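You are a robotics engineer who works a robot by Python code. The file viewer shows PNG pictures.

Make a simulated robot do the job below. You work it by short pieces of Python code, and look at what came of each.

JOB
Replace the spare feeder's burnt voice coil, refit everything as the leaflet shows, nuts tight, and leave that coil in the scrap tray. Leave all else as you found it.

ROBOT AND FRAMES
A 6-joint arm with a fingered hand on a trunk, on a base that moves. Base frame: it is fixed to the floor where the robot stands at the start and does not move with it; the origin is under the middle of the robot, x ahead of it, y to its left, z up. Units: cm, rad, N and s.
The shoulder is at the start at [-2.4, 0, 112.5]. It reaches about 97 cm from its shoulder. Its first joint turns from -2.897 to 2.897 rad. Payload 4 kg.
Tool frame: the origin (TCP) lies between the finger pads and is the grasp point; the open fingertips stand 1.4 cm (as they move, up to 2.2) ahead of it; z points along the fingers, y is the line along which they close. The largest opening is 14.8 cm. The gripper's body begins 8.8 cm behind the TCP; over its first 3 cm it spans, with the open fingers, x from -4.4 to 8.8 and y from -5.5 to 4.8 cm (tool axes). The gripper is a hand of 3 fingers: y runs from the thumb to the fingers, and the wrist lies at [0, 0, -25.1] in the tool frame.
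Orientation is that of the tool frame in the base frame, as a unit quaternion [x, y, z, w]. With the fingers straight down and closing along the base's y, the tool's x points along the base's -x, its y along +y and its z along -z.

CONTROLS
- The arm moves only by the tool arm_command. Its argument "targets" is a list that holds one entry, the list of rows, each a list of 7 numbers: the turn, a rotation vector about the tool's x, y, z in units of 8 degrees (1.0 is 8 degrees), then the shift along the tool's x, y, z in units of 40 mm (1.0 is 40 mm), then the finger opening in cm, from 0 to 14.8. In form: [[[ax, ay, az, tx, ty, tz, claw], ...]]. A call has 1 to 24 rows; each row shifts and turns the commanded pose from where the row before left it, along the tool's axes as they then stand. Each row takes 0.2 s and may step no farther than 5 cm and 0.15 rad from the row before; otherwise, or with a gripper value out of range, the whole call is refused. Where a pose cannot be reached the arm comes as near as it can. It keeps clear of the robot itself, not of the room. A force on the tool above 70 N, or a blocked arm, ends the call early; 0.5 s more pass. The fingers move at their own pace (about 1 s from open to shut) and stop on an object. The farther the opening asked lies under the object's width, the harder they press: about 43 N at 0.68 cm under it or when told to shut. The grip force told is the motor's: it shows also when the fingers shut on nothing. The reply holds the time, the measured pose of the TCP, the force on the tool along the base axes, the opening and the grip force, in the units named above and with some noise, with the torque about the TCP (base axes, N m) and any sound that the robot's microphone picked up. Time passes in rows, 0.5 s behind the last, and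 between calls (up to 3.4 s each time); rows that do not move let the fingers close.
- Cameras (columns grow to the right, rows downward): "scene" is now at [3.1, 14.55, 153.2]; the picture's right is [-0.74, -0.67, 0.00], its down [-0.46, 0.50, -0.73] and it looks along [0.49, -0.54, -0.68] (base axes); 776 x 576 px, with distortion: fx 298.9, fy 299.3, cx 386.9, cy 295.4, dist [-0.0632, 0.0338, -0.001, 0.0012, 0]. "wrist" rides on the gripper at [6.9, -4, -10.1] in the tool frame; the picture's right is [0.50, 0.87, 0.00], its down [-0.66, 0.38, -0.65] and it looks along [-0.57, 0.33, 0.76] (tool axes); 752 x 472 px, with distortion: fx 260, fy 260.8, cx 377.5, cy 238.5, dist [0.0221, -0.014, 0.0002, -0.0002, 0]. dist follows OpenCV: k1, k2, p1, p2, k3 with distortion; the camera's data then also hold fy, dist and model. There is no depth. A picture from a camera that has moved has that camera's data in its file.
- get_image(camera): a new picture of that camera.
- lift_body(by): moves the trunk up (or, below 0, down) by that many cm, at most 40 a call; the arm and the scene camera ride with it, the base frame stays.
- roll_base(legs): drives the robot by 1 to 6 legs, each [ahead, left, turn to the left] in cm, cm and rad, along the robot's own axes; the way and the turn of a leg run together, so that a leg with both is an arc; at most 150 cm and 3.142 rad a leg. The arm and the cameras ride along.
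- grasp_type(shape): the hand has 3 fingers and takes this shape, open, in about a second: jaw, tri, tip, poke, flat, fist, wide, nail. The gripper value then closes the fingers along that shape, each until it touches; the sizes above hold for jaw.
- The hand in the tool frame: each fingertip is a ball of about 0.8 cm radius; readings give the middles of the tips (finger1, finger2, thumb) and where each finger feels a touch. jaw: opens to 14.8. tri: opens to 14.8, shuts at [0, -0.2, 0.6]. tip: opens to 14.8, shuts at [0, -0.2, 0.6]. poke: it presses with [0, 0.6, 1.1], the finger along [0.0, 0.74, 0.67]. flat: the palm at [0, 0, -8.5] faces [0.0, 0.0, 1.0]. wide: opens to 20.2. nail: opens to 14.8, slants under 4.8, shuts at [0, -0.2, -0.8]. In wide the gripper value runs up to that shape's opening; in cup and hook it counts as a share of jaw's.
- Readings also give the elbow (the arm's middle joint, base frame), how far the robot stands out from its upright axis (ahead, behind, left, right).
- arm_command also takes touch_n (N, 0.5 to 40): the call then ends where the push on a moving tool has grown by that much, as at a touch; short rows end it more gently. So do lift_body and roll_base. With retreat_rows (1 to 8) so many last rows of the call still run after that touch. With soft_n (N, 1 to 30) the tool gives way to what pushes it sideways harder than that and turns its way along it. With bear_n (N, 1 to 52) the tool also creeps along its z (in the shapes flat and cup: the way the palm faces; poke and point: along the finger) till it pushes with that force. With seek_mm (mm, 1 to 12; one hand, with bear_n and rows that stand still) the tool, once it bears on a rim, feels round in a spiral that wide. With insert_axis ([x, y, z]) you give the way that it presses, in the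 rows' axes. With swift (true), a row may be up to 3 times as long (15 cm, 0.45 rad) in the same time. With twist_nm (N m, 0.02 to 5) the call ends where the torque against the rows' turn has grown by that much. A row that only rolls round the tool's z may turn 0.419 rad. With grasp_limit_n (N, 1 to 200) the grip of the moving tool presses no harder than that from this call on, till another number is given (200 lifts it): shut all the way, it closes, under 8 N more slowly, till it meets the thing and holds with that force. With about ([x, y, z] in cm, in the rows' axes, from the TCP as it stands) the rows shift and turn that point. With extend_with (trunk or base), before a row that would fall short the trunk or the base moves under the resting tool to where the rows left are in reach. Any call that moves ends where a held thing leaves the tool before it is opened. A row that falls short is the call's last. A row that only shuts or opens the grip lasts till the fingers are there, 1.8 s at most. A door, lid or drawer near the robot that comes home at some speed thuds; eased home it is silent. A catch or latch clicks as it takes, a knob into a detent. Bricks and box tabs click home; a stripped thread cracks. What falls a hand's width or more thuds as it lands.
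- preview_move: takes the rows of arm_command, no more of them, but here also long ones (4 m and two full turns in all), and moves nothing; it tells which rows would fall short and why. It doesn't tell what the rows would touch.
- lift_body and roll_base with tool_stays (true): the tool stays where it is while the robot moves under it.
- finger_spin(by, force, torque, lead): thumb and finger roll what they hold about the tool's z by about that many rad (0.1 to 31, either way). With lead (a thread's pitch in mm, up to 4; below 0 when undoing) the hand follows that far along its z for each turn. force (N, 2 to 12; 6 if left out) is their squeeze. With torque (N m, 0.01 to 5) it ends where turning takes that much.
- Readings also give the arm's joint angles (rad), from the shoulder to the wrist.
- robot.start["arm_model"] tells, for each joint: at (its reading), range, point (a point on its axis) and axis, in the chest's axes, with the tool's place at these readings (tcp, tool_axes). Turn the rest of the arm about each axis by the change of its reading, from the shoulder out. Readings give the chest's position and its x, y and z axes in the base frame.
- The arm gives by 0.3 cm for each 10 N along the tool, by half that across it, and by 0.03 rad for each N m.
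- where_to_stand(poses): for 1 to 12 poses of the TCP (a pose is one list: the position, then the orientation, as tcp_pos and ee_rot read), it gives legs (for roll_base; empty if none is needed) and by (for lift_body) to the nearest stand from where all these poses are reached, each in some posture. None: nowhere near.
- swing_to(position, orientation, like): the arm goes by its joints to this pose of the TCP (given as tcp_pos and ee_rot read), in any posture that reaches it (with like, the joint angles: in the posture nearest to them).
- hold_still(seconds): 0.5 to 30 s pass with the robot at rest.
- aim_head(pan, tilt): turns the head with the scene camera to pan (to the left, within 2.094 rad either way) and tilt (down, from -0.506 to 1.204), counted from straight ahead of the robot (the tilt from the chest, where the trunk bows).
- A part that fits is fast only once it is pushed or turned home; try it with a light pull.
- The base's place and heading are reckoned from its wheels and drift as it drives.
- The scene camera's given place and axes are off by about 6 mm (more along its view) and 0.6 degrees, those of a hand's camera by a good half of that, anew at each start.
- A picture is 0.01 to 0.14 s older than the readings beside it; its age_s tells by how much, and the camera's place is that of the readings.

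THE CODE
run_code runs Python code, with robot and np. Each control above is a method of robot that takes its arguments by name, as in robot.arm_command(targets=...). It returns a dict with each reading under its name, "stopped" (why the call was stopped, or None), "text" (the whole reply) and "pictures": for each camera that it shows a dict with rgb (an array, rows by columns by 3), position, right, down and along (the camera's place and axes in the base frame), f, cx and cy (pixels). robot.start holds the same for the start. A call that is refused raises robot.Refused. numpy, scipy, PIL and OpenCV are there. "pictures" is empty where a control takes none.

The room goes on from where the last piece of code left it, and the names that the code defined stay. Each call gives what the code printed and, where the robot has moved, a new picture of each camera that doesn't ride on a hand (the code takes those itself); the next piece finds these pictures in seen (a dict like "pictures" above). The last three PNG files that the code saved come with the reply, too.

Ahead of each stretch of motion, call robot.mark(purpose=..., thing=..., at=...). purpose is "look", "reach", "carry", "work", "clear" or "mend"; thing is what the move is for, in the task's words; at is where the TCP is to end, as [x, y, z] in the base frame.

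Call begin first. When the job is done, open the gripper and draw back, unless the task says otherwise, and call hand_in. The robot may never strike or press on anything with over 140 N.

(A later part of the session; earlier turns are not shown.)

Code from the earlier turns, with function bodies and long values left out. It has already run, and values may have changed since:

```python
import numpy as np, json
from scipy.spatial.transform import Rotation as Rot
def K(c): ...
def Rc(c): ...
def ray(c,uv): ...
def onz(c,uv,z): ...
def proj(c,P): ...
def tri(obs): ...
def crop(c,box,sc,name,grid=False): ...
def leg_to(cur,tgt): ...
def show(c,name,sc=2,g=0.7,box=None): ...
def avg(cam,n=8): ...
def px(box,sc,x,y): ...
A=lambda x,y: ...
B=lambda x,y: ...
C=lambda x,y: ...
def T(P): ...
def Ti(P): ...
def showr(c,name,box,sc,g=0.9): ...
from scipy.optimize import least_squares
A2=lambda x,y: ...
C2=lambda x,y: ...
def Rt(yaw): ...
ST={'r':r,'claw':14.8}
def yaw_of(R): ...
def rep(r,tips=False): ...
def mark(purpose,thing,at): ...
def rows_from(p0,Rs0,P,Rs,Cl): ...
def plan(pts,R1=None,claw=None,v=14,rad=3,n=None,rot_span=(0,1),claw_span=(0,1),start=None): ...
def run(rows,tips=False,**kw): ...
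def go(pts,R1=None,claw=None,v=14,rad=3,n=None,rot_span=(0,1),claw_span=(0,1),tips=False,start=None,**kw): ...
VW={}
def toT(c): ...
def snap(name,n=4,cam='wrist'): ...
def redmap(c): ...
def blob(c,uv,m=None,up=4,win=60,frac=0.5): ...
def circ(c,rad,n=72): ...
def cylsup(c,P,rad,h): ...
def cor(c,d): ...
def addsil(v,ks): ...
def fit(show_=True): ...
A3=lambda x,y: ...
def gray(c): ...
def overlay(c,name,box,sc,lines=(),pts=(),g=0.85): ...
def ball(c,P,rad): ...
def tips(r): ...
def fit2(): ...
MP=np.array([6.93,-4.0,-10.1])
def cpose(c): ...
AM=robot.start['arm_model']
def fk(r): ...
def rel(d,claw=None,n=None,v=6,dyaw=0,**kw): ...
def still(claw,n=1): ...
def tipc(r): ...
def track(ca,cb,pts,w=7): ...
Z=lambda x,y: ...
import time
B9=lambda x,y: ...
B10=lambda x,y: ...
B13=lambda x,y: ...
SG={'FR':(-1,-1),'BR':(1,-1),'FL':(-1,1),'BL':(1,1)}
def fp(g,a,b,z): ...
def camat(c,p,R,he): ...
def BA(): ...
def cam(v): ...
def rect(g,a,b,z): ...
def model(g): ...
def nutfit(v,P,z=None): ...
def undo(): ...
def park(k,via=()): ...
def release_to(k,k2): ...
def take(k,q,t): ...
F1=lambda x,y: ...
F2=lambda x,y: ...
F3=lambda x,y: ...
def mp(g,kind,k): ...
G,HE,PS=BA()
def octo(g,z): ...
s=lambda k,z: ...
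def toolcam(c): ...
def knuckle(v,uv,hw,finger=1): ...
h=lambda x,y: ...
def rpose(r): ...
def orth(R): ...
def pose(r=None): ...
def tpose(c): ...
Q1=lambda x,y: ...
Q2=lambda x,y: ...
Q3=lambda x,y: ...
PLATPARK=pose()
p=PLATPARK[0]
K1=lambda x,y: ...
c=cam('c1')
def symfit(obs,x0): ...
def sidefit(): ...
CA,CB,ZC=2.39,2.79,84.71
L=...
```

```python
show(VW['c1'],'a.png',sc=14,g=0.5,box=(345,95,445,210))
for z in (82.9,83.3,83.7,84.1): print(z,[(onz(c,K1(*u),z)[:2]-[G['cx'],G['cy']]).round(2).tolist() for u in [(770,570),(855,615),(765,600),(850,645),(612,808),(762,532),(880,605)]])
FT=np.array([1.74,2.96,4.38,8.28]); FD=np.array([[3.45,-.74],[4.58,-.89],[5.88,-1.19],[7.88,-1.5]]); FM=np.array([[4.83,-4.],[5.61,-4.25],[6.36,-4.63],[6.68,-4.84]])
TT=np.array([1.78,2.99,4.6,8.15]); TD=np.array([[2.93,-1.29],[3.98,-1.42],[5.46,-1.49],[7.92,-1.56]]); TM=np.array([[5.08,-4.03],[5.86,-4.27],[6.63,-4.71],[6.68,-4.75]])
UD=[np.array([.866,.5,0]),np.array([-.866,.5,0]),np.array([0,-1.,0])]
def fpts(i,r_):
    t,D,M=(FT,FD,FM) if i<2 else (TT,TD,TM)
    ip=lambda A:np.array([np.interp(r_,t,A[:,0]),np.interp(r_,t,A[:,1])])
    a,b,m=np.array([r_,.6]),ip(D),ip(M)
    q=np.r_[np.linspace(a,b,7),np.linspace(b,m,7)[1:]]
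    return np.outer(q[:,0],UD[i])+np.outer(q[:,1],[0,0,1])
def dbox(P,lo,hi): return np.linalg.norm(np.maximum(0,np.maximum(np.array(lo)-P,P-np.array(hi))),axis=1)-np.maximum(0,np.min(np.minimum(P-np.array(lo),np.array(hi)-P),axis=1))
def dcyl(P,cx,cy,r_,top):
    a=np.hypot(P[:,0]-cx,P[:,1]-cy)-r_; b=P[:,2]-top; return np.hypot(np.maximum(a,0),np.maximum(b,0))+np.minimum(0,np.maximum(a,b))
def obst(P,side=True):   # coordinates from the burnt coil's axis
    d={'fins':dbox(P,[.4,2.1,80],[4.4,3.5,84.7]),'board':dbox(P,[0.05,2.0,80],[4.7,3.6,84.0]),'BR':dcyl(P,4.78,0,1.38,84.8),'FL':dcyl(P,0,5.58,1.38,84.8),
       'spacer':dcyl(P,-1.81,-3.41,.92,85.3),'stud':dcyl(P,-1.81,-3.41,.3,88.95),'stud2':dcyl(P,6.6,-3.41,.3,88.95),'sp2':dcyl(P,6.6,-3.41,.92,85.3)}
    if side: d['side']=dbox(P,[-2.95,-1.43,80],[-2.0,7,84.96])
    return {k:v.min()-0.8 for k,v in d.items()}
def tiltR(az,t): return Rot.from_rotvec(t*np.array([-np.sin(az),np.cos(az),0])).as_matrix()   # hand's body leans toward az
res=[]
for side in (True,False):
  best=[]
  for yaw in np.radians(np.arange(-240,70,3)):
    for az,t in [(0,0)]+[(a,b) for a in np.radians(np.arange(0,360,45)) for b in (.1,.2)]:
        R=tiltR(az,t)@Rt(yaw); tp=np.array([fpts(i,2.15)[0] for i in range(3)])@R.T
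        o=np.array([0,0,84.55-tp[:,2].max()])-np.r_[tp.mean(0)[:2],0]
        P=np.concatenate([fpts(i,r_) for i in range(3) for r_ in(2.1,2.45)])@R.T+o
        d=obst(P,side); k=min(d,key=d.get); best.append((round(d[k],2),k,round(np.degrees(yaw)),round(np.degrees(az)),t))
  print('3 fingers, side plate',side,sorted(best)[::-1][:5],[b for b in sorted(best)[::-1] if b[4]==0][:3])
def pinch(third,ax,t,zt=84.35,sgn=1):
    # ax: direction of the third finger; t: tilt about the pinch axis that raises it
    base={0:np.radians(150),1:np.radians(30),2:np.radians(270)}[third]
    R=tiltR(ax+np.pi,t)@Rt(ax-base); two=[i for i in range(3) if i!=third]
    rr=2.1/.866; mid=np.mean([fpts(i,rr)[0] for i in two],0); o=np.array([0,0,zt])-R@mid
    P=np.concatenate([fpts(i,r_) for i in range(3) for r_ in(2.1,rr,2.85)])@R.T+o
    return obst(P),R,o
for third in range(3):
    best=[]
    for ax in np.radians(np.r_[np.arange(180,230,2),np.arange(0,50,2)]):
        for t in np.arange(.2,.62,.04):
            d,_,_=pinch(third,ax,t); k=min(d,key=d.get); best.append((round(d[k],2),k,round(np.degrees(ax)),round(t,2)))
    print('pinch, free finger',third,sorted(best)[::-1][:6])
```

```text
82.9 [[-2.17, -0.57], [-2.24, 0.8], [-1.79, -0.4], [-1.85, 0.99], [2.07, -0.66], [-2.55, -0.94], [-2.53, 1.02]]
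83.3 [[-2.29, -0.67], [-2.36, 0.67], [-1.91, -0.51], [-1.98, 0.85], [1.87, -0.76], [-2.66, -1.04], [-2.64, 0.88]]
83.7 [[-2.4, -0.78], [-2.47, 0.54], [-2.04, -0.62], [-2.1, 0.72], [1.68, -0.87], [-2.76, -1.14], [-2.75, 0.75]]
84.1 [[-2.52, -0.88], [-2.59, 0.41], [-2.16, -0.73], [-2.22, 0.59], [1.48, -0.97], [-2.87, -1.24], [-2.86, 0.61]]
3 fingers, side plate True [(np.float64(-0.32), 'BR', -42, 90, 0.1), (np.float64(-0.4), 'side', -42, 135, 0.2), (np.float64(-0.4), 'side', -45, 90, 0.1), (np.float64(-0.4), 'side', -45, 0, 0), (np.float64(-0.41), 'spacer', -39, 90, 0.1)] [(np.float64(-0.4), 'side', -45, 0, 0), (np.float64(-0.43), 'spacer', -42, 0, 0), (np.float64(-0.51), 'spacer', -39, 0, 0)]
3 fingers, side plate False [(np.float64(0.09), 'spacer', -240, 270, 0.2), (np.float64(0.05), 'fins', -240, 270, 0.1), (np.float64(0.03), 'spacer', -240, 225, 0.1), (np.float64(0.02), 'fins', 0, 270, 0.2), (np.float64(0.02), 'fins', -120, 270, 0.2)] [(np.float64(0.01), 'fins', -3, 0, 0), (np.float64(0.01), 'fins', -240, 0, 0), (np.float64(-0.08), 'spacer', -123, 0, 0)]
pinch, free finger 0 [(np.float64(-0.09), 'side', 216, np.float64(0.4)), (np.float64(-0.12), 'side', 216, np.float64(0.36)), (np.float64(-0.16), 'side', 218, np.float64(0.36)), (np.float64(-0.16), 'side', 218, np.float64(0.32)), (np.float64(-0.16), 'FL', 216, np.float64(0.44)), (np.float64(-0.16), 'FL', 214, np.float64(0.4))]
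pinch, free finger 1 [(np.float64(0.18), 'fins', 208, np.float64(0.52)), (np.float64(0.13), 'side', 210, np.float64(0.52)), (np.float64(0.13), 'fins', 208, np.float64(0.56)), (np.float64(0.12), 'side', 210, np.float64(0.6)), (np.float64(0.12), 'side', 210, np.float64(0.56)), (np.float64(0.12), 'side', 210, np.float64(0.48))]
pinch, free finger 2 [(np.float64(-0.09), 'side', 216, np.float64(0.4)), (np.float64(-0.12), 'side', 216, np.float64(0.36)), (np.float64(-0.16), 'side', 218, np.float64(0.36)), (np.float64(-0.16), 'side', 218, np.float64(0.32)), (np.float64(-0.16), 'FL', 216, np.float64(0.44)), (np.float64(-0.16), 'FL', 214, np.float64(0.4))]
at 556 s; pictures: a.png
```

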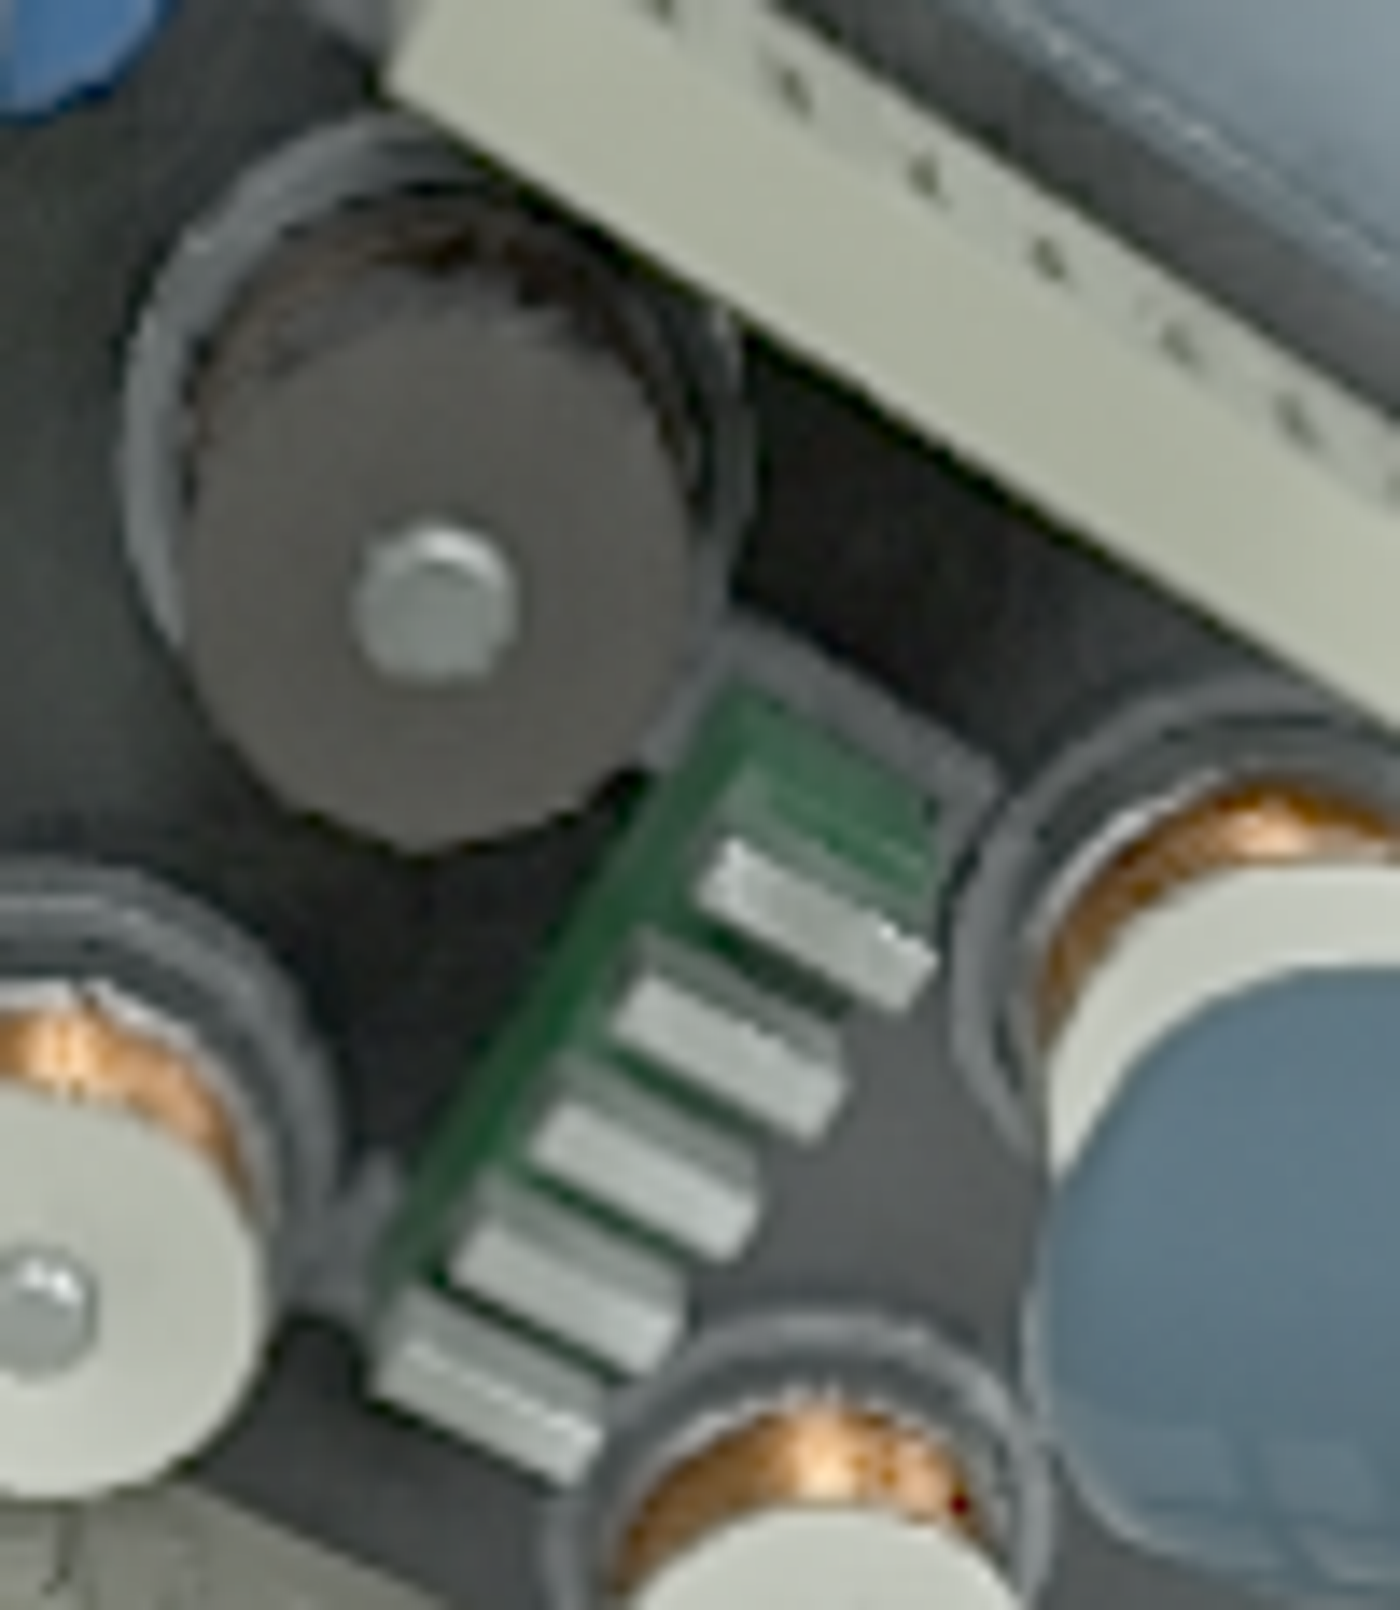

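```python
from scipy.optimize import minimize
RC,ZT=1.37,84.8
def obst(P,side=True):
    d={'fins':dbox(P,[.4,2.1,80],[4.4,3.5,84.7]),'board':dbox(P,[0.25,2.08,80],[4.55,3.5,83.9]),'BR':dcyl(P,4.78,0,1.38,84.8),'FL':dcyl(P,0,5.58,1.38,84.8),
       'spacer':dcyl(P,-1.81,-3.41,.92,85.3),'stud':dcyl(P,-1.81,-3.41,.3,88.95),'stud2':dcyl(P,6.6,-3.41,.3,88.95),'sp2':dcyl(P,6.6,-3.41,.92,85.3),
       'stud3':dcyl(P,6.6,9,.3,88.95),'stud4':dcyl(P,-1.81,9,.3,88.95),'ring':dcyl(P,0,0,1.75,83.0),'floor':P[:,2]-82.56,'back':dbox(P,[6.8,-1.43,80],[7.7,7,84.96])}
    if side: d['side']=dbox(P,[-2.9,-1.43,80],[-2.0,7,84.96])
    return {k:v.min()-0.8 for k,v in d.items()}
RS=np.linspace(4,0.8,65)
def evalg(x,side=True,margin=0.3,det=False):
    yaw,tx,ty=x[:3]; R=Rot.from_rotvec([tx,ty,0]).as_matrix()@Rt(yaw); o=np.array([x[3],x[4],ZT+x[5]])-R@[0,0,.6]
    rs=[];ang=[];el=[]
    for i in range(3):
        T_=(np.outer(RS,UD[i])+[0,0,.6])@R.T+o; d=dcyl(T_,0,0,RC,ZT)-0.72
        j=np.argmax(d<0)
        if d.min()>=0 or j==0: return -3-abs(d.min()) if not det else None
        r_=RS[j-1]+(RS[j]-RS[j-1])*d[j-1]/(d[j-1]-d[j]); rs.append(r_)
        t=R@(r_*UD[i]+[0,0,.6])+o; hh=np.hypot(*t[:2]); n=np.r_[t[:2]/hh*max(hh-RC,0),max(t[2]-ZT,0)]; n/=np.linalg.norm(n)
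        ang.append(np.degrees(np.arccos(np.clip(n@(R@UD[i]),-1,1)))); el.append(t)
    ro=max(rs)+margin
    P=np.concatenate([fpts(i,r_) for i in range(3) for r_ in(rs[i]-.08,(rs[i]+ro)/2,ro)])@R.T+o
    d=obst(P,side); k=min(d,key=d.get)
    if det: return dict(clear={a:round(float(b),2) for a,b in d.items() if b<.7},rs=np.round(rs,2),ang=np.round(ang),tips=np.round(el,2).tolist(),dirs=[round(np.degrees(np.arctan2(t[1],t[0]))%360) for t in el],tilt=round(np.degrees(np.hypot(tx,ty))),lean=round(np.degrees(np.arctan2(-R[1,2],-R[0,2]))%360),yaw=round(np.degrees(yaw)),cam=(R@MP+o).round(1).tolist()),R,o
    return d[k]-0.03*max(0,max(ang)-28)-0.3*max(0,max(rs)-min(rs)-0.3)-1.0*max(0,np.hypot(tx,ty)-0.7)
rng=np.random.default_rng(0); t0=time.time()
cand=[]
for i in range(14000):
    a=rng.uniform(0,2*np.pi); t=rng.uniform(0,.75)
    x=np.r_[rng.uniform(-4.4,1.9),t*np.cos(a),t*np.sin(a),rng.normal(0,.4,2),rng.uniform(-.6,.6)]; cand.append((evalg(x),x))
cand.sort(key=lambda z:-z[0]); out=[]
for s_,x in cand[:24]:
    q=minimize(lambda x:-evalg(x),x,method='Nelder-Mead',options=dict(maxfev=700,initial_simplex=np.vstack([x,x+np.diag([.1,.08,.08,.15,.15,.15])]))); out.append((-q.fun,q.x))
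out.sort(key=lambda z:-z[0])
for s_,x in out[:12]: print(round(s_,2),evalg(x,det=True)[0])
print(time.time()-t0)
```

```text
-0.03 {'clear': {'fins': 0.22, 'board': 0.24, 'BR': -0.03, 'FL': 0.1, 'spacer': -0.03, 'stud': 0.08, 'ring': 0.69, 'side': -0.03}, 'rs': array([2.11, 1.95, 2.11]), 'ang': array([13., 12., 28.]), 'tips': [[-0.63, 1.99, 84.45], [2.06, -0.21, 84.97], [-1.19, -1.53, 85.24]], 'dirs': [108, 354, 232], 'tilt': 13, 'lean': 93, 'yaw': -39, 'cam': [-7.9, 3.6, 95.0]}
-0.03 {'clear': {'fins': 0.28, 'board': 0.31, 'BR': -0.03, 'FL': 0.19, 'spacer': -0.03, 'stud': 0.02, 'side': -0.03}, 'rs': array([2.09, 1.99, 2.09]), 'ang': array([12., 11., 28.]), 'tips': [[-0.69, 1.97, 84.49], [2.06, -0.19, 84.96], [-1.2, -1.53, 85.24]], 'dirs': [109, 355, 232], 'tilt': 12, 'lean': 90, 'yaw': -38, 'cam': [-7.9, 3.4, 95.1]}
-0.03 {'clear': {'fins': 0.21, 'board': 0.22, 'BR': -0.03, 'FL': 0.05, 'spacer': -0.01, 'stud': 0.13, 'ring': 0.66, 'side': -0.03}, 'rs': array([2.11, 1.95, 2.11]), 'ang': array([13., 11., 28.]), 'tips': [[-0.63, 1.99, 84.42], [2.06, -0.21, 84.97], [-1.2, -1.52, 85.24]], 'dirs': [107, 354, 232], 'tilt': 13, 'lean': 93, 'yaw': -39, 'cam': [-7.9, 3.7, 94.9]}
-0.04 {'clear': {'fins': 0.2, 'board': 0.24, 'BR': -0.04, 'FL': 0.12, 'spacer': -0.03, 'stud': 0.06, 'side': -0.04}, 'rs': array([2.11, 1.94, 2.11]), 'ang': array([12., 12., 28.]), 'tips': [[-0.61, 2.0, 84.48], [2.06, -0.23, 84.97], [-1.2, -1.53, 85.23]], 'dirs': [107, 354, 232], 'tilt': 12, 'lean': 91, 'yaw': -39, 'cam': [-7.8, 3.6, 95.1]}
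-0.04 {'clear': {'fins': 0.26, 'board': 0.28, 'BR': -0.04, 'FL': 0.16, 'spacer': -0.04, 'stud': 0.02, 'side': -0.04}, 'rs': array([2.1 , 1.97, 2.1 ]), 'ang': array([12., 11., 28.]), 'tips': [[-0.67, 1.98, 84.47], [2.06, -0.18, 84.97], [-1.18, -1.54, 85.24]], 'dirs': [109, 355, 233], 'tilt': 12, 'lean': 92, 'yaw': -38, 'cam': [-7.9, 3.4, 95.0]}
-0.04 {'clear': {'fins': 0.29, 'board': 0.16, 'BR': -0.03, 'FL': 0.26, 'spacer': -0.04, 'stud': 0.06, 'ring': 0.34, 'floor': 0.62, 'side': -0.04}, 'rs': array([2.  , 2.14, 2.1 ]), 'ang': array([ 8., 28., 19.]), 'tips': [[2.07, -0.08, 84.95], [-1.22, -1.47, 85.28], [-0.7, 1.97, 84.09]], 'dirs': [358, 230, 110], 'tilt': 20, 'lean': 98, 'yaw': -157, 'cam': [4.5, 9.7, 93.0]}
-0.04 {'clear': {'fins': 0.14, 'board': 0.15, 'BR': 0.01, 'FL': -0.04, 'spacer': -0.04, 'stud': 0.21, 'ring': 0.65, 'side': -0.04}, 'rs': array([2.11, 1.87, 2.16]), 'ang': array([15., 18., 28.]), 'tips': [[-0.55, 2.02, 84.41], [2.02, -0.18, 85.09], [-1.2, -1.54, 85.23]], 'dirs': [105, 355, 232], 'tilt': 14, 'lean': 103, 'yaw': -39, 'cam': [-8.3, 3.8, 94.6]}
-0.04 {'clear': {'fins': 0.23, 'board': 0.25, 'BR': 0.04, 'FL': 0.12, 'spacer': -0.04, 'stud': 0.12, 'side': -0.04}, 'rs': array([2.11, 1.95, 2.11]), 'ang': array([13., 16., 28.]), 'tips': [[-0.64, 1.99, 84.46], [2.04, -0.2, 85.04], [-1.2, -1.53, 85.23]], 'dirs': [108, 354, 232], 'tilt': 13, 'lean': 99, 'yaw': -39, 'cam': [-8.1, 3.6, 94.8]}
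-0.04 {'clear': {'fins': 0.34, 'board': 0.39, 'BR': -0.04, 'FL': 0.31, 'spacer': -0.03, 'stud': -0.04, 'side': -0.04}, 'rs': array([2.05, 2.05, 2.06]), 'ang': array([10.,  9., 28.]), 'tips': [[-0.75, 1.95, 84.54], [2.07, -0.18, 84.92], [-1.21, -1.51, 85.24]], 'dirs': [111, 355, 231], 'tilt': 11, 'lean': 85, 'yaw': -37, 'cam': [-7.7, 3.2, 95.3]}
-0.06 {'clear': {'fins': 0.35, 'board': 0.19, 'BR': -0.06, 'FL': -0.02, 'spacer': -0.06, 'stud': 0.23, 'ring': 0.11, 'floor': 0.36, 'side': -0.06}, 'rs': array([2.06, 2.01, 2.25]), 'ang': array([ 4., 28., 23.]), 'tips': [[2.06, -0.26, 84.92], [-1.25, -1.4, 85.31], [-0.75, 1.95, 83.84]], 'dirs': [353, 228, 111], 'tilt': 24, 'lean': 94, 'yaw': -159, 'cam': [4.8, 10.1, 92.1]}
-0.07 {'clear': {'fins': 0.27, 'board': 0.13, 'BR': -0.07, 'FL': 0.11, 'spacer': -0.07, 'stud': 0.15, 'ring': 0.26, 'floor': 0.54, 'side': -0.07}, 'rs': array([2.02, 2.03, 2.23]), 'ang': array([ 5., 28., 20.]), 'tips': [[2.06, -0.3, 84.92], [-1.24, -1.43, 85.29], [-0.68, 1.98, 84.0]], 'dirs': [352, 229, 109], 'tilt': 21, 'lean': 92, 'yaw': -160, 'cam': [5.1, 9.6, 92.6]}
-0.07 {'clear': {'fins': 0.39, 'board': 0.43, 'BR': -0.04, 'FL': 0.34, 'spacer': -0.07, 'stud': -0.07, 'side': -0.07}, 'rs': array([2.08, 2.08, 2.01]), 'ang': array([10.,  9., 28.]), 'tips': [[-0.8, 1.93, 84.54], [2.07, -0.22, 84.91], [-1.21, -1.52, 85.24]], 'dirs': [112, 354, 231], 'tilt': 11, 'lean': 84, 'yaw': -37, 'cam': [-7.7, 3.2, 95.4]}
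29.504636526107788
at 556 s; pictures: none, as the robot has not moved
```

```python
def evalg2(x,side,det=False):
    v=evalg(x,side,0.35)
    if v<-2.5: return v
    inf=evalg(x,side,0.35,True)[0]
    return v-1.0*max(0,max(t[2] for t in inf['tips'])-84.62)-0.25*np.hypot(x[1],x[2])
cand=[]
for i in range(6000):
    a=rng.uniform(0,2*np.pi); t=rng.uniform(0,.3)
    x=np.r_[rng.uniform(-4.4,1.2),t*np.cos(a),t*np.sin(a),rng.normal(0,.1,2),rng.uniform(-.8,-.2)]; cand.append((evalg2(x,False),x))
cand.sort(key=lambda z:-z[0]); out=[]
for s_,x in cand[:14]:
    q=minimize(lambda x:-evalg2(x,False),x,method='Nelder-Mead',options=dict(maxfev=500,initial_simplex=np.vstack([x,x+np.diag([.1,.08,.08,.1,.1,.1])]))); out.append((-q.fun,q.x))
out.sort(key=lambda z:-z[0])
for s_,x in out[:8]: print(round(s_,2),evalg(x,False,.35,det=True)[0])
for yaw in (0,-4,-120,-240): print(yaw,evalg(np.r_[np.radians(yaw),0,0,0,0,-.25],False,.35,det=True)[0])
print(ST['r']['joint angles'],AM['range'])
show(VW['p4'],'a.png',sc=9,g=0.55,box=(340,25,510,160))
show(VW['t7'],'b.png',sc=12,g=0.55,box=(630,290,745,385))
```

```text
0.18 {'clear': {'fins': 0.39, 'board': 0.59, 'BR': 0.39, 'spacer': 0.39, 'ring': 0.4, 'floor': 0.59}, 'rs': array([1.5 , 2.34, 2.33]), 'ang': array([10., 16., 16.]), 'tips': [[0.19, -2.08, 84.16], [-2.06, 0.36, 84.62], [1.97, 0.71, 84.62]], 'dirs': [275, 170, 20], 'tilt': 10, 'lean': 275, 'yaw': -235, 'cam': [7.5, -5.8, 94.3]}
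0.16 {'clear': {'fins': 0.24, 'board': 0.48, 'BR': 0.48, 'spacer': 0.24, 'ring': 0.57}, 'rs': array([1.74, 2.25, 2.25]), 'ang': array([6., 9., 9.]), 'tips': [[0.1, -2.09, 84.34], [-1.98, 0.67, 84.62], [1.91, 0.85, 84.62]], 'dirs': [273, 161, 24], 'tilt': 6, 'lean': 273, 'yaw': -237, 'cam': [7.2, -5.1, 94.8]}
0.15 {'clear': {'fins': 0.19, 'board': 0.43, 'BR': 0.53, 'spacer': 0.19, 'ring': 0.47}, 'rs': array([1.88, 2.2 , 2.2 ]), 'ang': array([8., 7., 7.]), 'tips': [[0.06, -2.09, 84.23], [-1.93, 0.8, 84.62], [1.88, 0.92, 84.62]], 'dirs': [272, 157, 26], 'tilt': 8, 'lean': 272, 'yaw': -238, 'cam': [7.1, -5.4, 94.6]}
0.15 {'clear': {'fins': 0.18, 'board': 0.43, 'BR': 0.53, 'spacer': 0.18, 'ring': 0.59}, 'rs': array([1.87, 2.2 , 2.2 ]), 'ang': array([5., 6., 6.]), 'tips': [[0.06, -2.09, 84.35], [-1.92, 0.82, 84.62], [1.88, 0.92, 84.62]], 'dirs': [272, 157, 26], 'tilt': 5, 'lean': 272, 'yaw': -238, 'cam': [7.1, -5.0, 94.8]}
0.15 {'clear': {'fins': 0.25, 'board': 0.49, 'BR': 0.41, 'spacer': 0.25, 'ring': 0.28, 'floor': 0.5}, 'rs': array([1.8 , 2.28, 2.2 ]), 'ang': array([12.,  9., 10.]), 'tips': [[0.12, -2.09, 84.03], [-1.96, 0.72, 84.62], [1.92, 0.82, 84.62]], 'dirs': [273, 160, 23], 'tilt': 12, 'lean': 271, 'yaw': -238, 'cam': [7.2, -6.2, 94.1]}
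0.14 {'clear': {'fins': 0.17, 'board': 0.42, 'BR': 0.42, 'spacer': 0.17, 'ring': 0.49}, 'rs': array([1.94, 2.24, 2.09]), 'ang': array([7., 4., 6.]), 'tips': [[0.09, -2.09, 84.25], [-1.86, 0.96, 84.6], [1.9, 0.88, 84.62]], 'dirs': [272, 153, 25], 'tilt': 7, 'lean': 266, 'yaw': -240, 'cam': [6.9, -5.4, 94.7]}
0.14 {'clear': {'fins': 0.14, 'board': 0.41, 'BR': 0.43, 'spacer': 0.14}, 'rs': array([1.93, 2.23, 2.1 ]), 'ang': array([2., 3., 5.]), 'tips': [[0.06, -2.09, 84.57], [-1.85, 0.97, 84.62], [1.9, 0.88, 84.62]], 'dirs': [272, 152, 25], 'tilt': 1, 'lean': 266, 'yaw': -240, 'cam': [7.0, -4.4, 95.2]}
0.13 {'clear': {'fins': 0.17, 'board': 0.4, 'BR': 0.31, 'spacer': 0.17, 'ring': 0.44}, 'rs': array([1.98, 2.28, 2.02]), 'ang': array([9., 4., 6.]), 'tips': [[0.1, -2.09, 84.2], [-1.81, 1.05, 84.61], [1.91, 0.84, 84.6]], 'dirs': [273, 150, 24], 'tilt': 8, 'lean': 269, 'yaw': -241, 'cam': [7.0, -5.6, 94.5]}
0 {'clear': {'fins': -0.11, 'board': 0.28, 'BR': 0.45, 'spacer': 0.17}, 'rs': array([2.09, 2.09, 2.09]), 'ang': array([0., 0., 0.]), 'tips': [[-1.81, 1.05, 84.55], [1.81, 1.05, 84.55], [0.0, -2.09, 84.55]], 'dirs': [150, 30, 270], 'tilt': 0, 'lean': 180, 'yaw': 0, 'cam': [-6.9, -4.0, 95.2]}
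-4 {'clear': {'fins': 0.05, 'board': 0.4, 'BR': 0.26, 'spacer': -0.02, 'stud': 0.47}, 'rs': array([2.09, 2.09, 2.09]), 'ang': array([0., 0., 0.]), 'tips': [[-1.73, 1.17, 84.55], [1.88, 0.92, 84.55], [-0.15, -2.08, 84.55]], 'dirs': [146, 26, 266], 'tilt': 0, 'lean': 180, 'yaw': -4, 'cam': [-7.2, -3.5, 95.2]}
-120 {'clear': {'fins': -0.11, 'board': 0.28, 'BR': 0.45, 'spacer': 0.1}, 'rs': array([2.09, 2.09, 2.09]), 'ang': array([0., 0., 0.]), 'tips': [[1.81, 1.04, 84.55], [0.0, -2.09, 84.55], [-1.81, 1.04, 84.55]], 'dirs': [30, 270, 150], 'tilt': 0, 'lean': 180, 'yaw': -120, 'cam': [0.0, 8.0, 95.2]}
-240 {'clear': {'fins': 0.01, 'board': 0.28, 'BR': 0.62, 'spacer': 0.1}, 'rs': array([2.09, 2.09, 2.09]), 'ang': array([0., 0., 0.]), 'tips': [[-0.0, -2.09, 84.55], [-1.81, 1.04, 84.55], [1.81, 1.05, 84.55]], 'dirs': [270, 150, 30], 'tilt': 0, 'lean': 180, 'yaw': -240, 'cam': [6.9, -4.0, 95.2]}
[0.073, 0.332, 0.0, 2.028, 0.017, 0.651, -1.667] [[-2.86234, 2.86234], [-1.46608, 2.05949], [0.0, 0.0], [0.03491, 2.56563], [-2.86234, 2.86234], [-2.00713, 2.00713], [-3.00197, 3.00197]]
at 556 s; pictures: a.png, b.png
```

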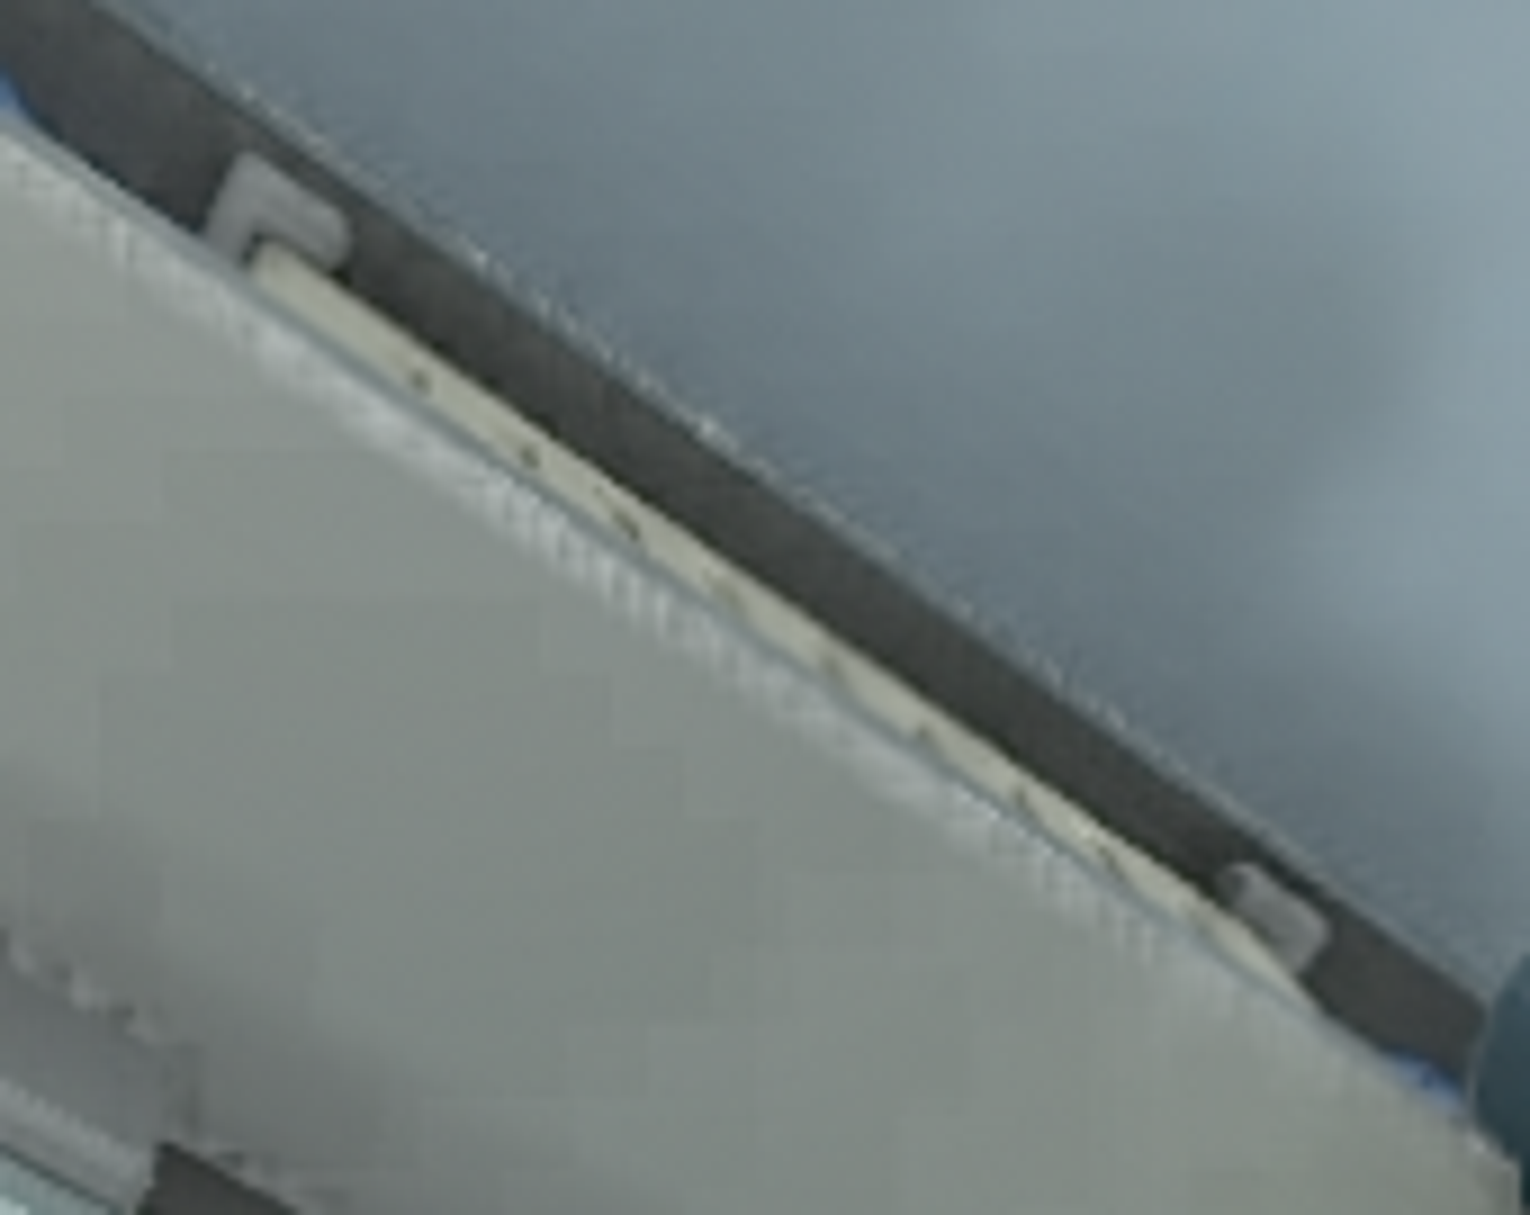

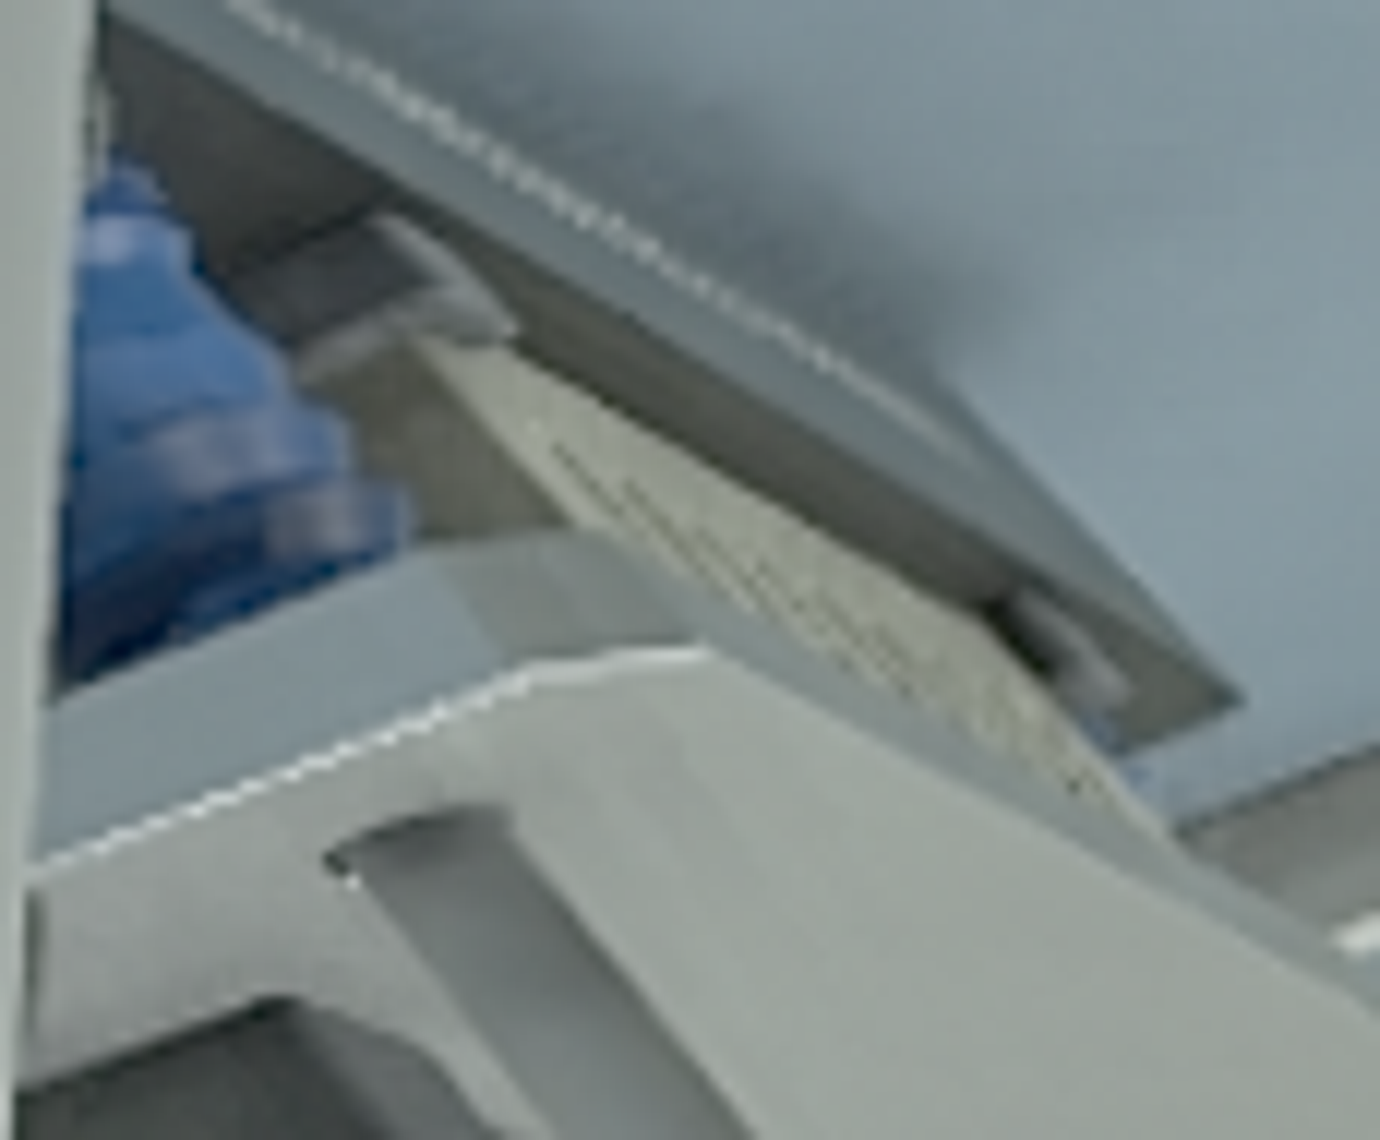

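```python
def evalp(x,third,det=False,margin=0.4,curl=0.5):
    yaw,tx,ty=x[:3]; R=Rot.from_rotvec([tx,ty,0]).as_matrix()@Rt(yaw); two=[i for i in range(3) if i!=third]
    rr=x[4]; A_,B_=[R@(rr*UD[i]+[0,0,.6]) for i in two]
    hd=np.linalg.norm((A_-B_)[:2]); rr=rr*(2*(RC+0.72))/hd; A_,B_=[R@(rr*UD[i]+[0,0,.6]) for i in two]
    o=np.array([0,0,ZT+x[3]])-(A_+B_)/2; A_=A_+o;B_=B_+o
    slope=np.degrees(np.arctan2(abs(A_[2]-B_[2]),2*RC))
    P=np.concatenate([fpts(i,r_) for i in two for r_ in(rr-.1,rr+margin/2,rr+margin)]+[fpts(third,r_) for r_ in(rr-curl,rr-curl/2,rr,rr+margin)])@R.T+o
    d=obst(P); cm=R@MP+o; d['cam']=min(dcyl(cm[None],a,b,.3,88.95)[0] for a,b in[(-1.81,-3.41),(6.6,-3.41),(6.6,9),(-1.81,9)])-3.0; d['camz']=cm[2]-88
    k=min(d,key=d.get)
    if det: return dict(clear={a:round(float(b),2) for a,b in d.items() if b<.8},r=round(rr,2),slope=round(slope),tips=np.round([A_,B_,R@(rr*UD[third]+[0,0,.6])+o],2).tolist(),dirs=[round(np.degrees(np.arctan2(t[1],t[0]))%360) for t in(A_,B_)],tilt=round(np.degrees(np.hypot(tx,ty))),lean=round(np.degrees(np.arctan2(-R[1,2],-R[0,2]))%360),yaw=round(np.degrees(yaw)),cam=cm.round(1).tolist()),R,o
    return d[k]-0.03*max(0,slope-8)-1.0*max(0,max(A_[2],B_[2])-84.5)-0.05*np.hypot(tx,ty)
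PB={}
for third in range(3):
    cand=[]
    for i in range(3000):
        a=rng.uniform(0,2*np.pi); t=rng.uniform(0.2,1.0)
        x=np.r_[rng.uniform(-np.pi,np.pi),t*np.cos(a),t*np.sin(a),rng.uniform(-.9,-.3),2.4]; cand.append((evalp(x,third),x))
    cand.sort(key=lambda z:-z[0]); out=[]
    for s_,x in cand[:6]:
        q=minimize(lambda y:-evalp(np.r_[y,2.4],third),x[:4],method='Nelder-Mead',options=dict(maxfev=500,initial_simplex=np.vstack([x[:4],x[:4]+np.diag([.15,.1,.1,.1])]))); out.append((-q.fun,np.r_[q.x,2.4]))
    out.sort(key=lambda z:-z[0]); PB[third]=out[0][1]
    for s_,x in out[:2]: print(third,round(s_,2),evalp(x,third,True)[0])
```

```text
0 -0.03 {'clear': {'fins': 0.56, 'board': 0.74, 'BR': 0.56, 'FL': -0.0, 'spacer': 0.19, 'stud': 0.34, 'stud2': 0.1, 'ring': 0.37, 'floor': 0.63, 'side': -0.0}, 'r': np.float64(2.42), 'slope': 8, 'tips': [[-1.15, 1.74, 84.5], [1.15, -1.74, 84.12], [-2.62, -1.91, 85.95]], 'dirs': [124, 304], 'tilt': 28, 'lean': 23, 'yaw': 65, 'cam': [4.6, -6.5, 95.5]}
0 -0.03 {'clear': {'fins': 0.57, 'board': 0.74, 'BR': 0.55, 'FL': -0.01, 'spacer': 0.18, 'stud': 0.33, 'stud2': 0.11, 'ring': 0.37, 'floor': 0.63, 'side': -0.01}, 'r': np.float64(2.42), 'slope': 8, 'tips': [[-1.16, 1.74, 84.49], [1.16, -1.74, 84.11], [-2.61, -1.92, 85.95]], 'dirs': [124, 304], 'tilt': 28, 'lean': 23, 'yaw': 65, 'cam': [4.6, -6.5, 95.5]}
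1 0.22 {'clear': {'fins': 0.24, 'board': 0.51, 'FL': 0.36, 'spacer': 0.7, 'stud2': 0.32, 'ring': 0.74, 'side': 0.24}, 'r': np.float64(2.41), 'slope': 0, 'tips': [[0.96, -1.86, 84.5], [-0.96, 1.86, 84.5], [-2.82, -1.45, 86.24]], 'dirs': [297, 117], 'tilt': 29, 'lean': 27, 'yaw': 177, 'cam': [9.9, 5.1, 90.6]}
1 0.22 {'clear': {'fins': 0.24, 'board': 0.51, 'FL': 0.36, 'spacer': 0.7, 'stud2': 0.32, 'ring': 0.74, 'side': 0.24}, 'r': np.float64(2.41), 'slope': 0, 'tips': [[0.96, -1.86, 84.5], [-0.96, 1.86, 84.5], [-2.82, -1.45, 86.24]], 'dirs': [297, 117], 'tilt': 29, 'lean': 27, 'yaw': 177, 'cam': [9.9, 5.1, 90.6]}
2 -0.03 {'clear': {'fins': 0.56, 'board': 0.74, 'BR': 0.45, 'FL': -0.0, 'spacer': 0.19, 'stud': 0.32, 'stud2': 0.3, 'sp2': 0.75, 'ring': 0.37, 'floor': 0.63, 'side': -0.0}, 'r': np.float64(2.42), 'slope': 8, 'tips': [[-1.15, 1.74, 84.5], [1.15, -1.74, 84.12], [-2.61, -1.92, 85.96]], 'dirs': [124, 304], 'tilt': 28, 'lean': 23, 'yaw': -55, 'cam': [-3.0, 5.0, 96.8]}
2 -0.03 {'clear': {'fins': 0.57, 'board': 0.75, 'BR': 0.45, 'FL': 0.0, 'spacer': 0.18, 'stud': 0.32, 'stud2': 0.3, 'sp2': 0.76, 'ring': 0.37, 'floor': 0.63, 'side': -0.0}, 'r': np.float64(2.42), 'slope': 8, 'tips': [[-1.16, 1.74, 84.5], [1.16, -1.74, 84.11], [-2.61, -1.92, 85.95]], 'dirs': [124, 304], 'tilt': 27, 'lean': 23, 'yaw': -55, 'cam': [-3.0, 5.0, 96.8]}
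at 556 s; pictures: none, as the robot has not moved
```

```python
PAX=np.radians(117.3)+G['yaw']; PT=np.radians(30)
def pinchR(ax,t=PT,f=1.0):
    # ax: azimuth of the thumb's contact; hand leans toward ax-90 deg; finger2 is free and raised
    return tiltR(ax-np.pi/2,t*f)@Rt(ax+np.pi/2-np.radians(30)-2*np.pi)
RR=2.42; MID=(RR*UD[0]+RR*UD[2])/2+[0,0,.6]
def pinchTCP(axis_xy,ztip,R): return np.r_[axis_xy[:2],ztip]-R@MID
COIL=fp(G,-CA,-CB,ZT); Rg=pinchR(PAX); Pg=pinchTCP(COIL,84.45,Rg)
def clearance(p,R,rs,ref=None):
    P=np.concatenate([fpts(i,rs[i]) for i in range(3)])@R.T+p-np.r_[(COIL if ref is None else ref)[:2],0]
    d=obst(P); d['coil']=dcyl(P,0,0,RC,ZT).min()-.8
    return {k:round(float(v),2) for k,v in d.items() if v<.9}
print(Pg,[(Rg@(RR*UD[i]+[0,0,.6])+Pg-np.r_[COIL[:2],0]).round(2).tolist() for i in range(3)])
print('open',clearance(Pg,Rg,[2.8]*3),'shut',clearance(Pg,Rg,[2.35]*3),'curl',clearance(Pg,Rg,[2.35,1.3,2.35]))
def planf(pts,Rf,claw=None,n=20,rad=3,claw_span=(0,1),start=None):
    p0,Ra=start or pose(); base=plan(pts,Ra,claw,rad=rad,n=n,claw_span=claw_span,start=(p0,Ra))
    P=p0+np.cumsum([Ra@np.array(r_[3:6])*4 for r_ in base],0)
    u=np.arange(1,n+1)/n; E=Rf(0).T@Ra; e=Rot.from_matrix(E).as_rotvec()
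    Rs=[Rf(x)@Rot.from_rotvec(e*(1-x)).as_matrix() for x in u]
    return rows_from(p0,Ra,P,Rs,[r_[6] for r_ in base])
def sm(x,a=0,b=1):
    x=np.clip((x-a)/(b-a),0,1); ra=.25
    return float(np.where(x<ra,x*x/(2*ra),np.where(x>1-ra,(1-ra)-(1-x)**2/(2*ra),x-ra/2))/(1-ra))
y0=yaw_of(pose()[1]); y1=PAX+np.pi/2-np.radians(30)-2*np.pi; print(np.degrees(y1))
Rf=lambda u:tiltR(PAX-np.pi/2,PT*sm(u,.3,1))@Rt(y0+(y1-y0)*sm(u))
rows=planf([Pg+[0,0,7.0]],Rf,4.0,n=18)
print(max(np.linalg.norm(r_[:3])*np.radians(8) for r_ in rows))
print(robot.preview_move(targets=[rows+[[0,0,0,*(Rg.T@[0,0,-7.0]/4),4.0]]])['text'])
```

```text
[ 61.99 -36.8   85.57] [[0.97, -1.86, 84.45], [-2.79, -1.45, 86.26], [-0.97, 1.86, 84.45]]
open {'fins': 0.22, 'board': 0.49, 'FL': 0.31, 'stud2': 0.31, 'ring': 0.72, 'side': 0.22, 'coil': 0.26} shut {'fins': 0.26, 'board': 0.54, 'FL': 0.63, 'spacer': 0.77, 'stud2': 0.61, 'ring': 0.69, 'side': 0.23, 'coil': -0.13} curl {'fins': 0.26, 'board': 0.54, 'FL': 0.63, 'spacer': 0.74, 'stud2': 0.61, 'ring': 0.69, 'side': -0.05, 'coil': -0.13}
-182.46444498588028
0.24271607216688498
every row is in reach
fingertips at the last pose, as now bent (base frame): [[42.3, -61.9, 84.4], [38.2, -59.5, 86.7], [42.1, -56.3, 84.2]]
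at 556 s; pictures: scene
```

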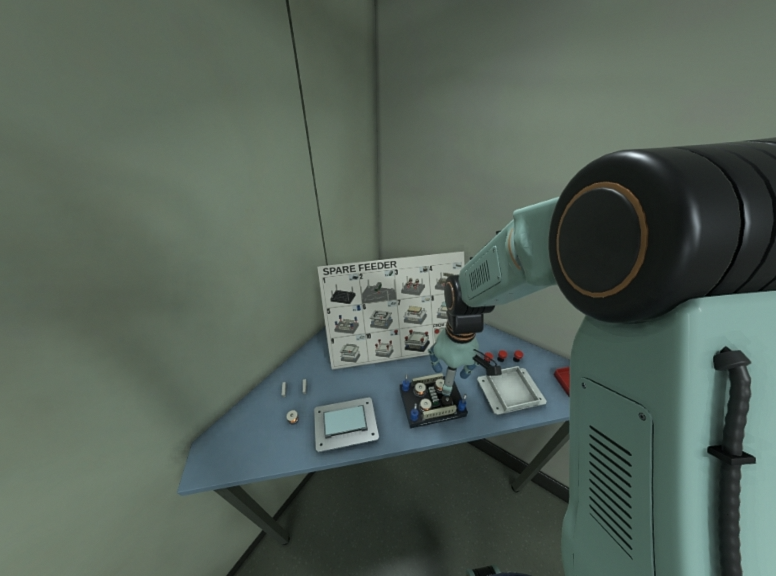

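```python
mark('reach','burnt voice coil',Pg)
ST0=ST['claw']; ST['claw']=4.0
rows2=plan([Pg+[0,0,3.0]],Rg,4.0,n=6,start=(Pg+[0,0,7.0],Rg)); ST['claw']=ST0
run(rows+rows2,tips=True,swift=True,grasp_limit_n=6)
def rerr(R):
    return np.degrees(Rot.from_matrix(pose()[1]@R.T).as_rotvec())
print('target',Pg+[0,0,3],'rot err',rerr(Rg),ST['r']['joint angles'])
snap('c2')
def coilmodel(): return [circ(fp(G,sa*CA,sb*CB,ZT),RC) for sa,sb in SG.values()]+[circ(mp(G,'s',k),.3) for k in SG]+[rect(G,2,.7,84.68),rect(G,G['ba'],G['bb'],G['zb'])]
overlay(cam('c2'),'w.png',(0,0,752,472),2,coilmodel(),g=0.6)
```

```text
t=561.4 p [ 61.91 -36.78  88.57] yaw 3.032 tilt [-0.445, -0.232] F [-1.1   0.48 -0.2 ] M [ 0.01 -0.02  0.01] gap 4.14 gf 0.0 | stop: None
     fingertips: [[2.35, 1.44, 0.53], [-2.5, 1.44, 0.64], [-0.04, -2.82, 0.63]]
     joints allow a turn about the tool's z of: [1.047, -4.712]
target [ 61.99 -36.8   88.57] rot err [-0.06  0.09 -0.07] [-0.035, 0.677, 0.0, 1.688, -0.248, 1.138, 1.808]
at 561 s; pictures: scene, w.png
```

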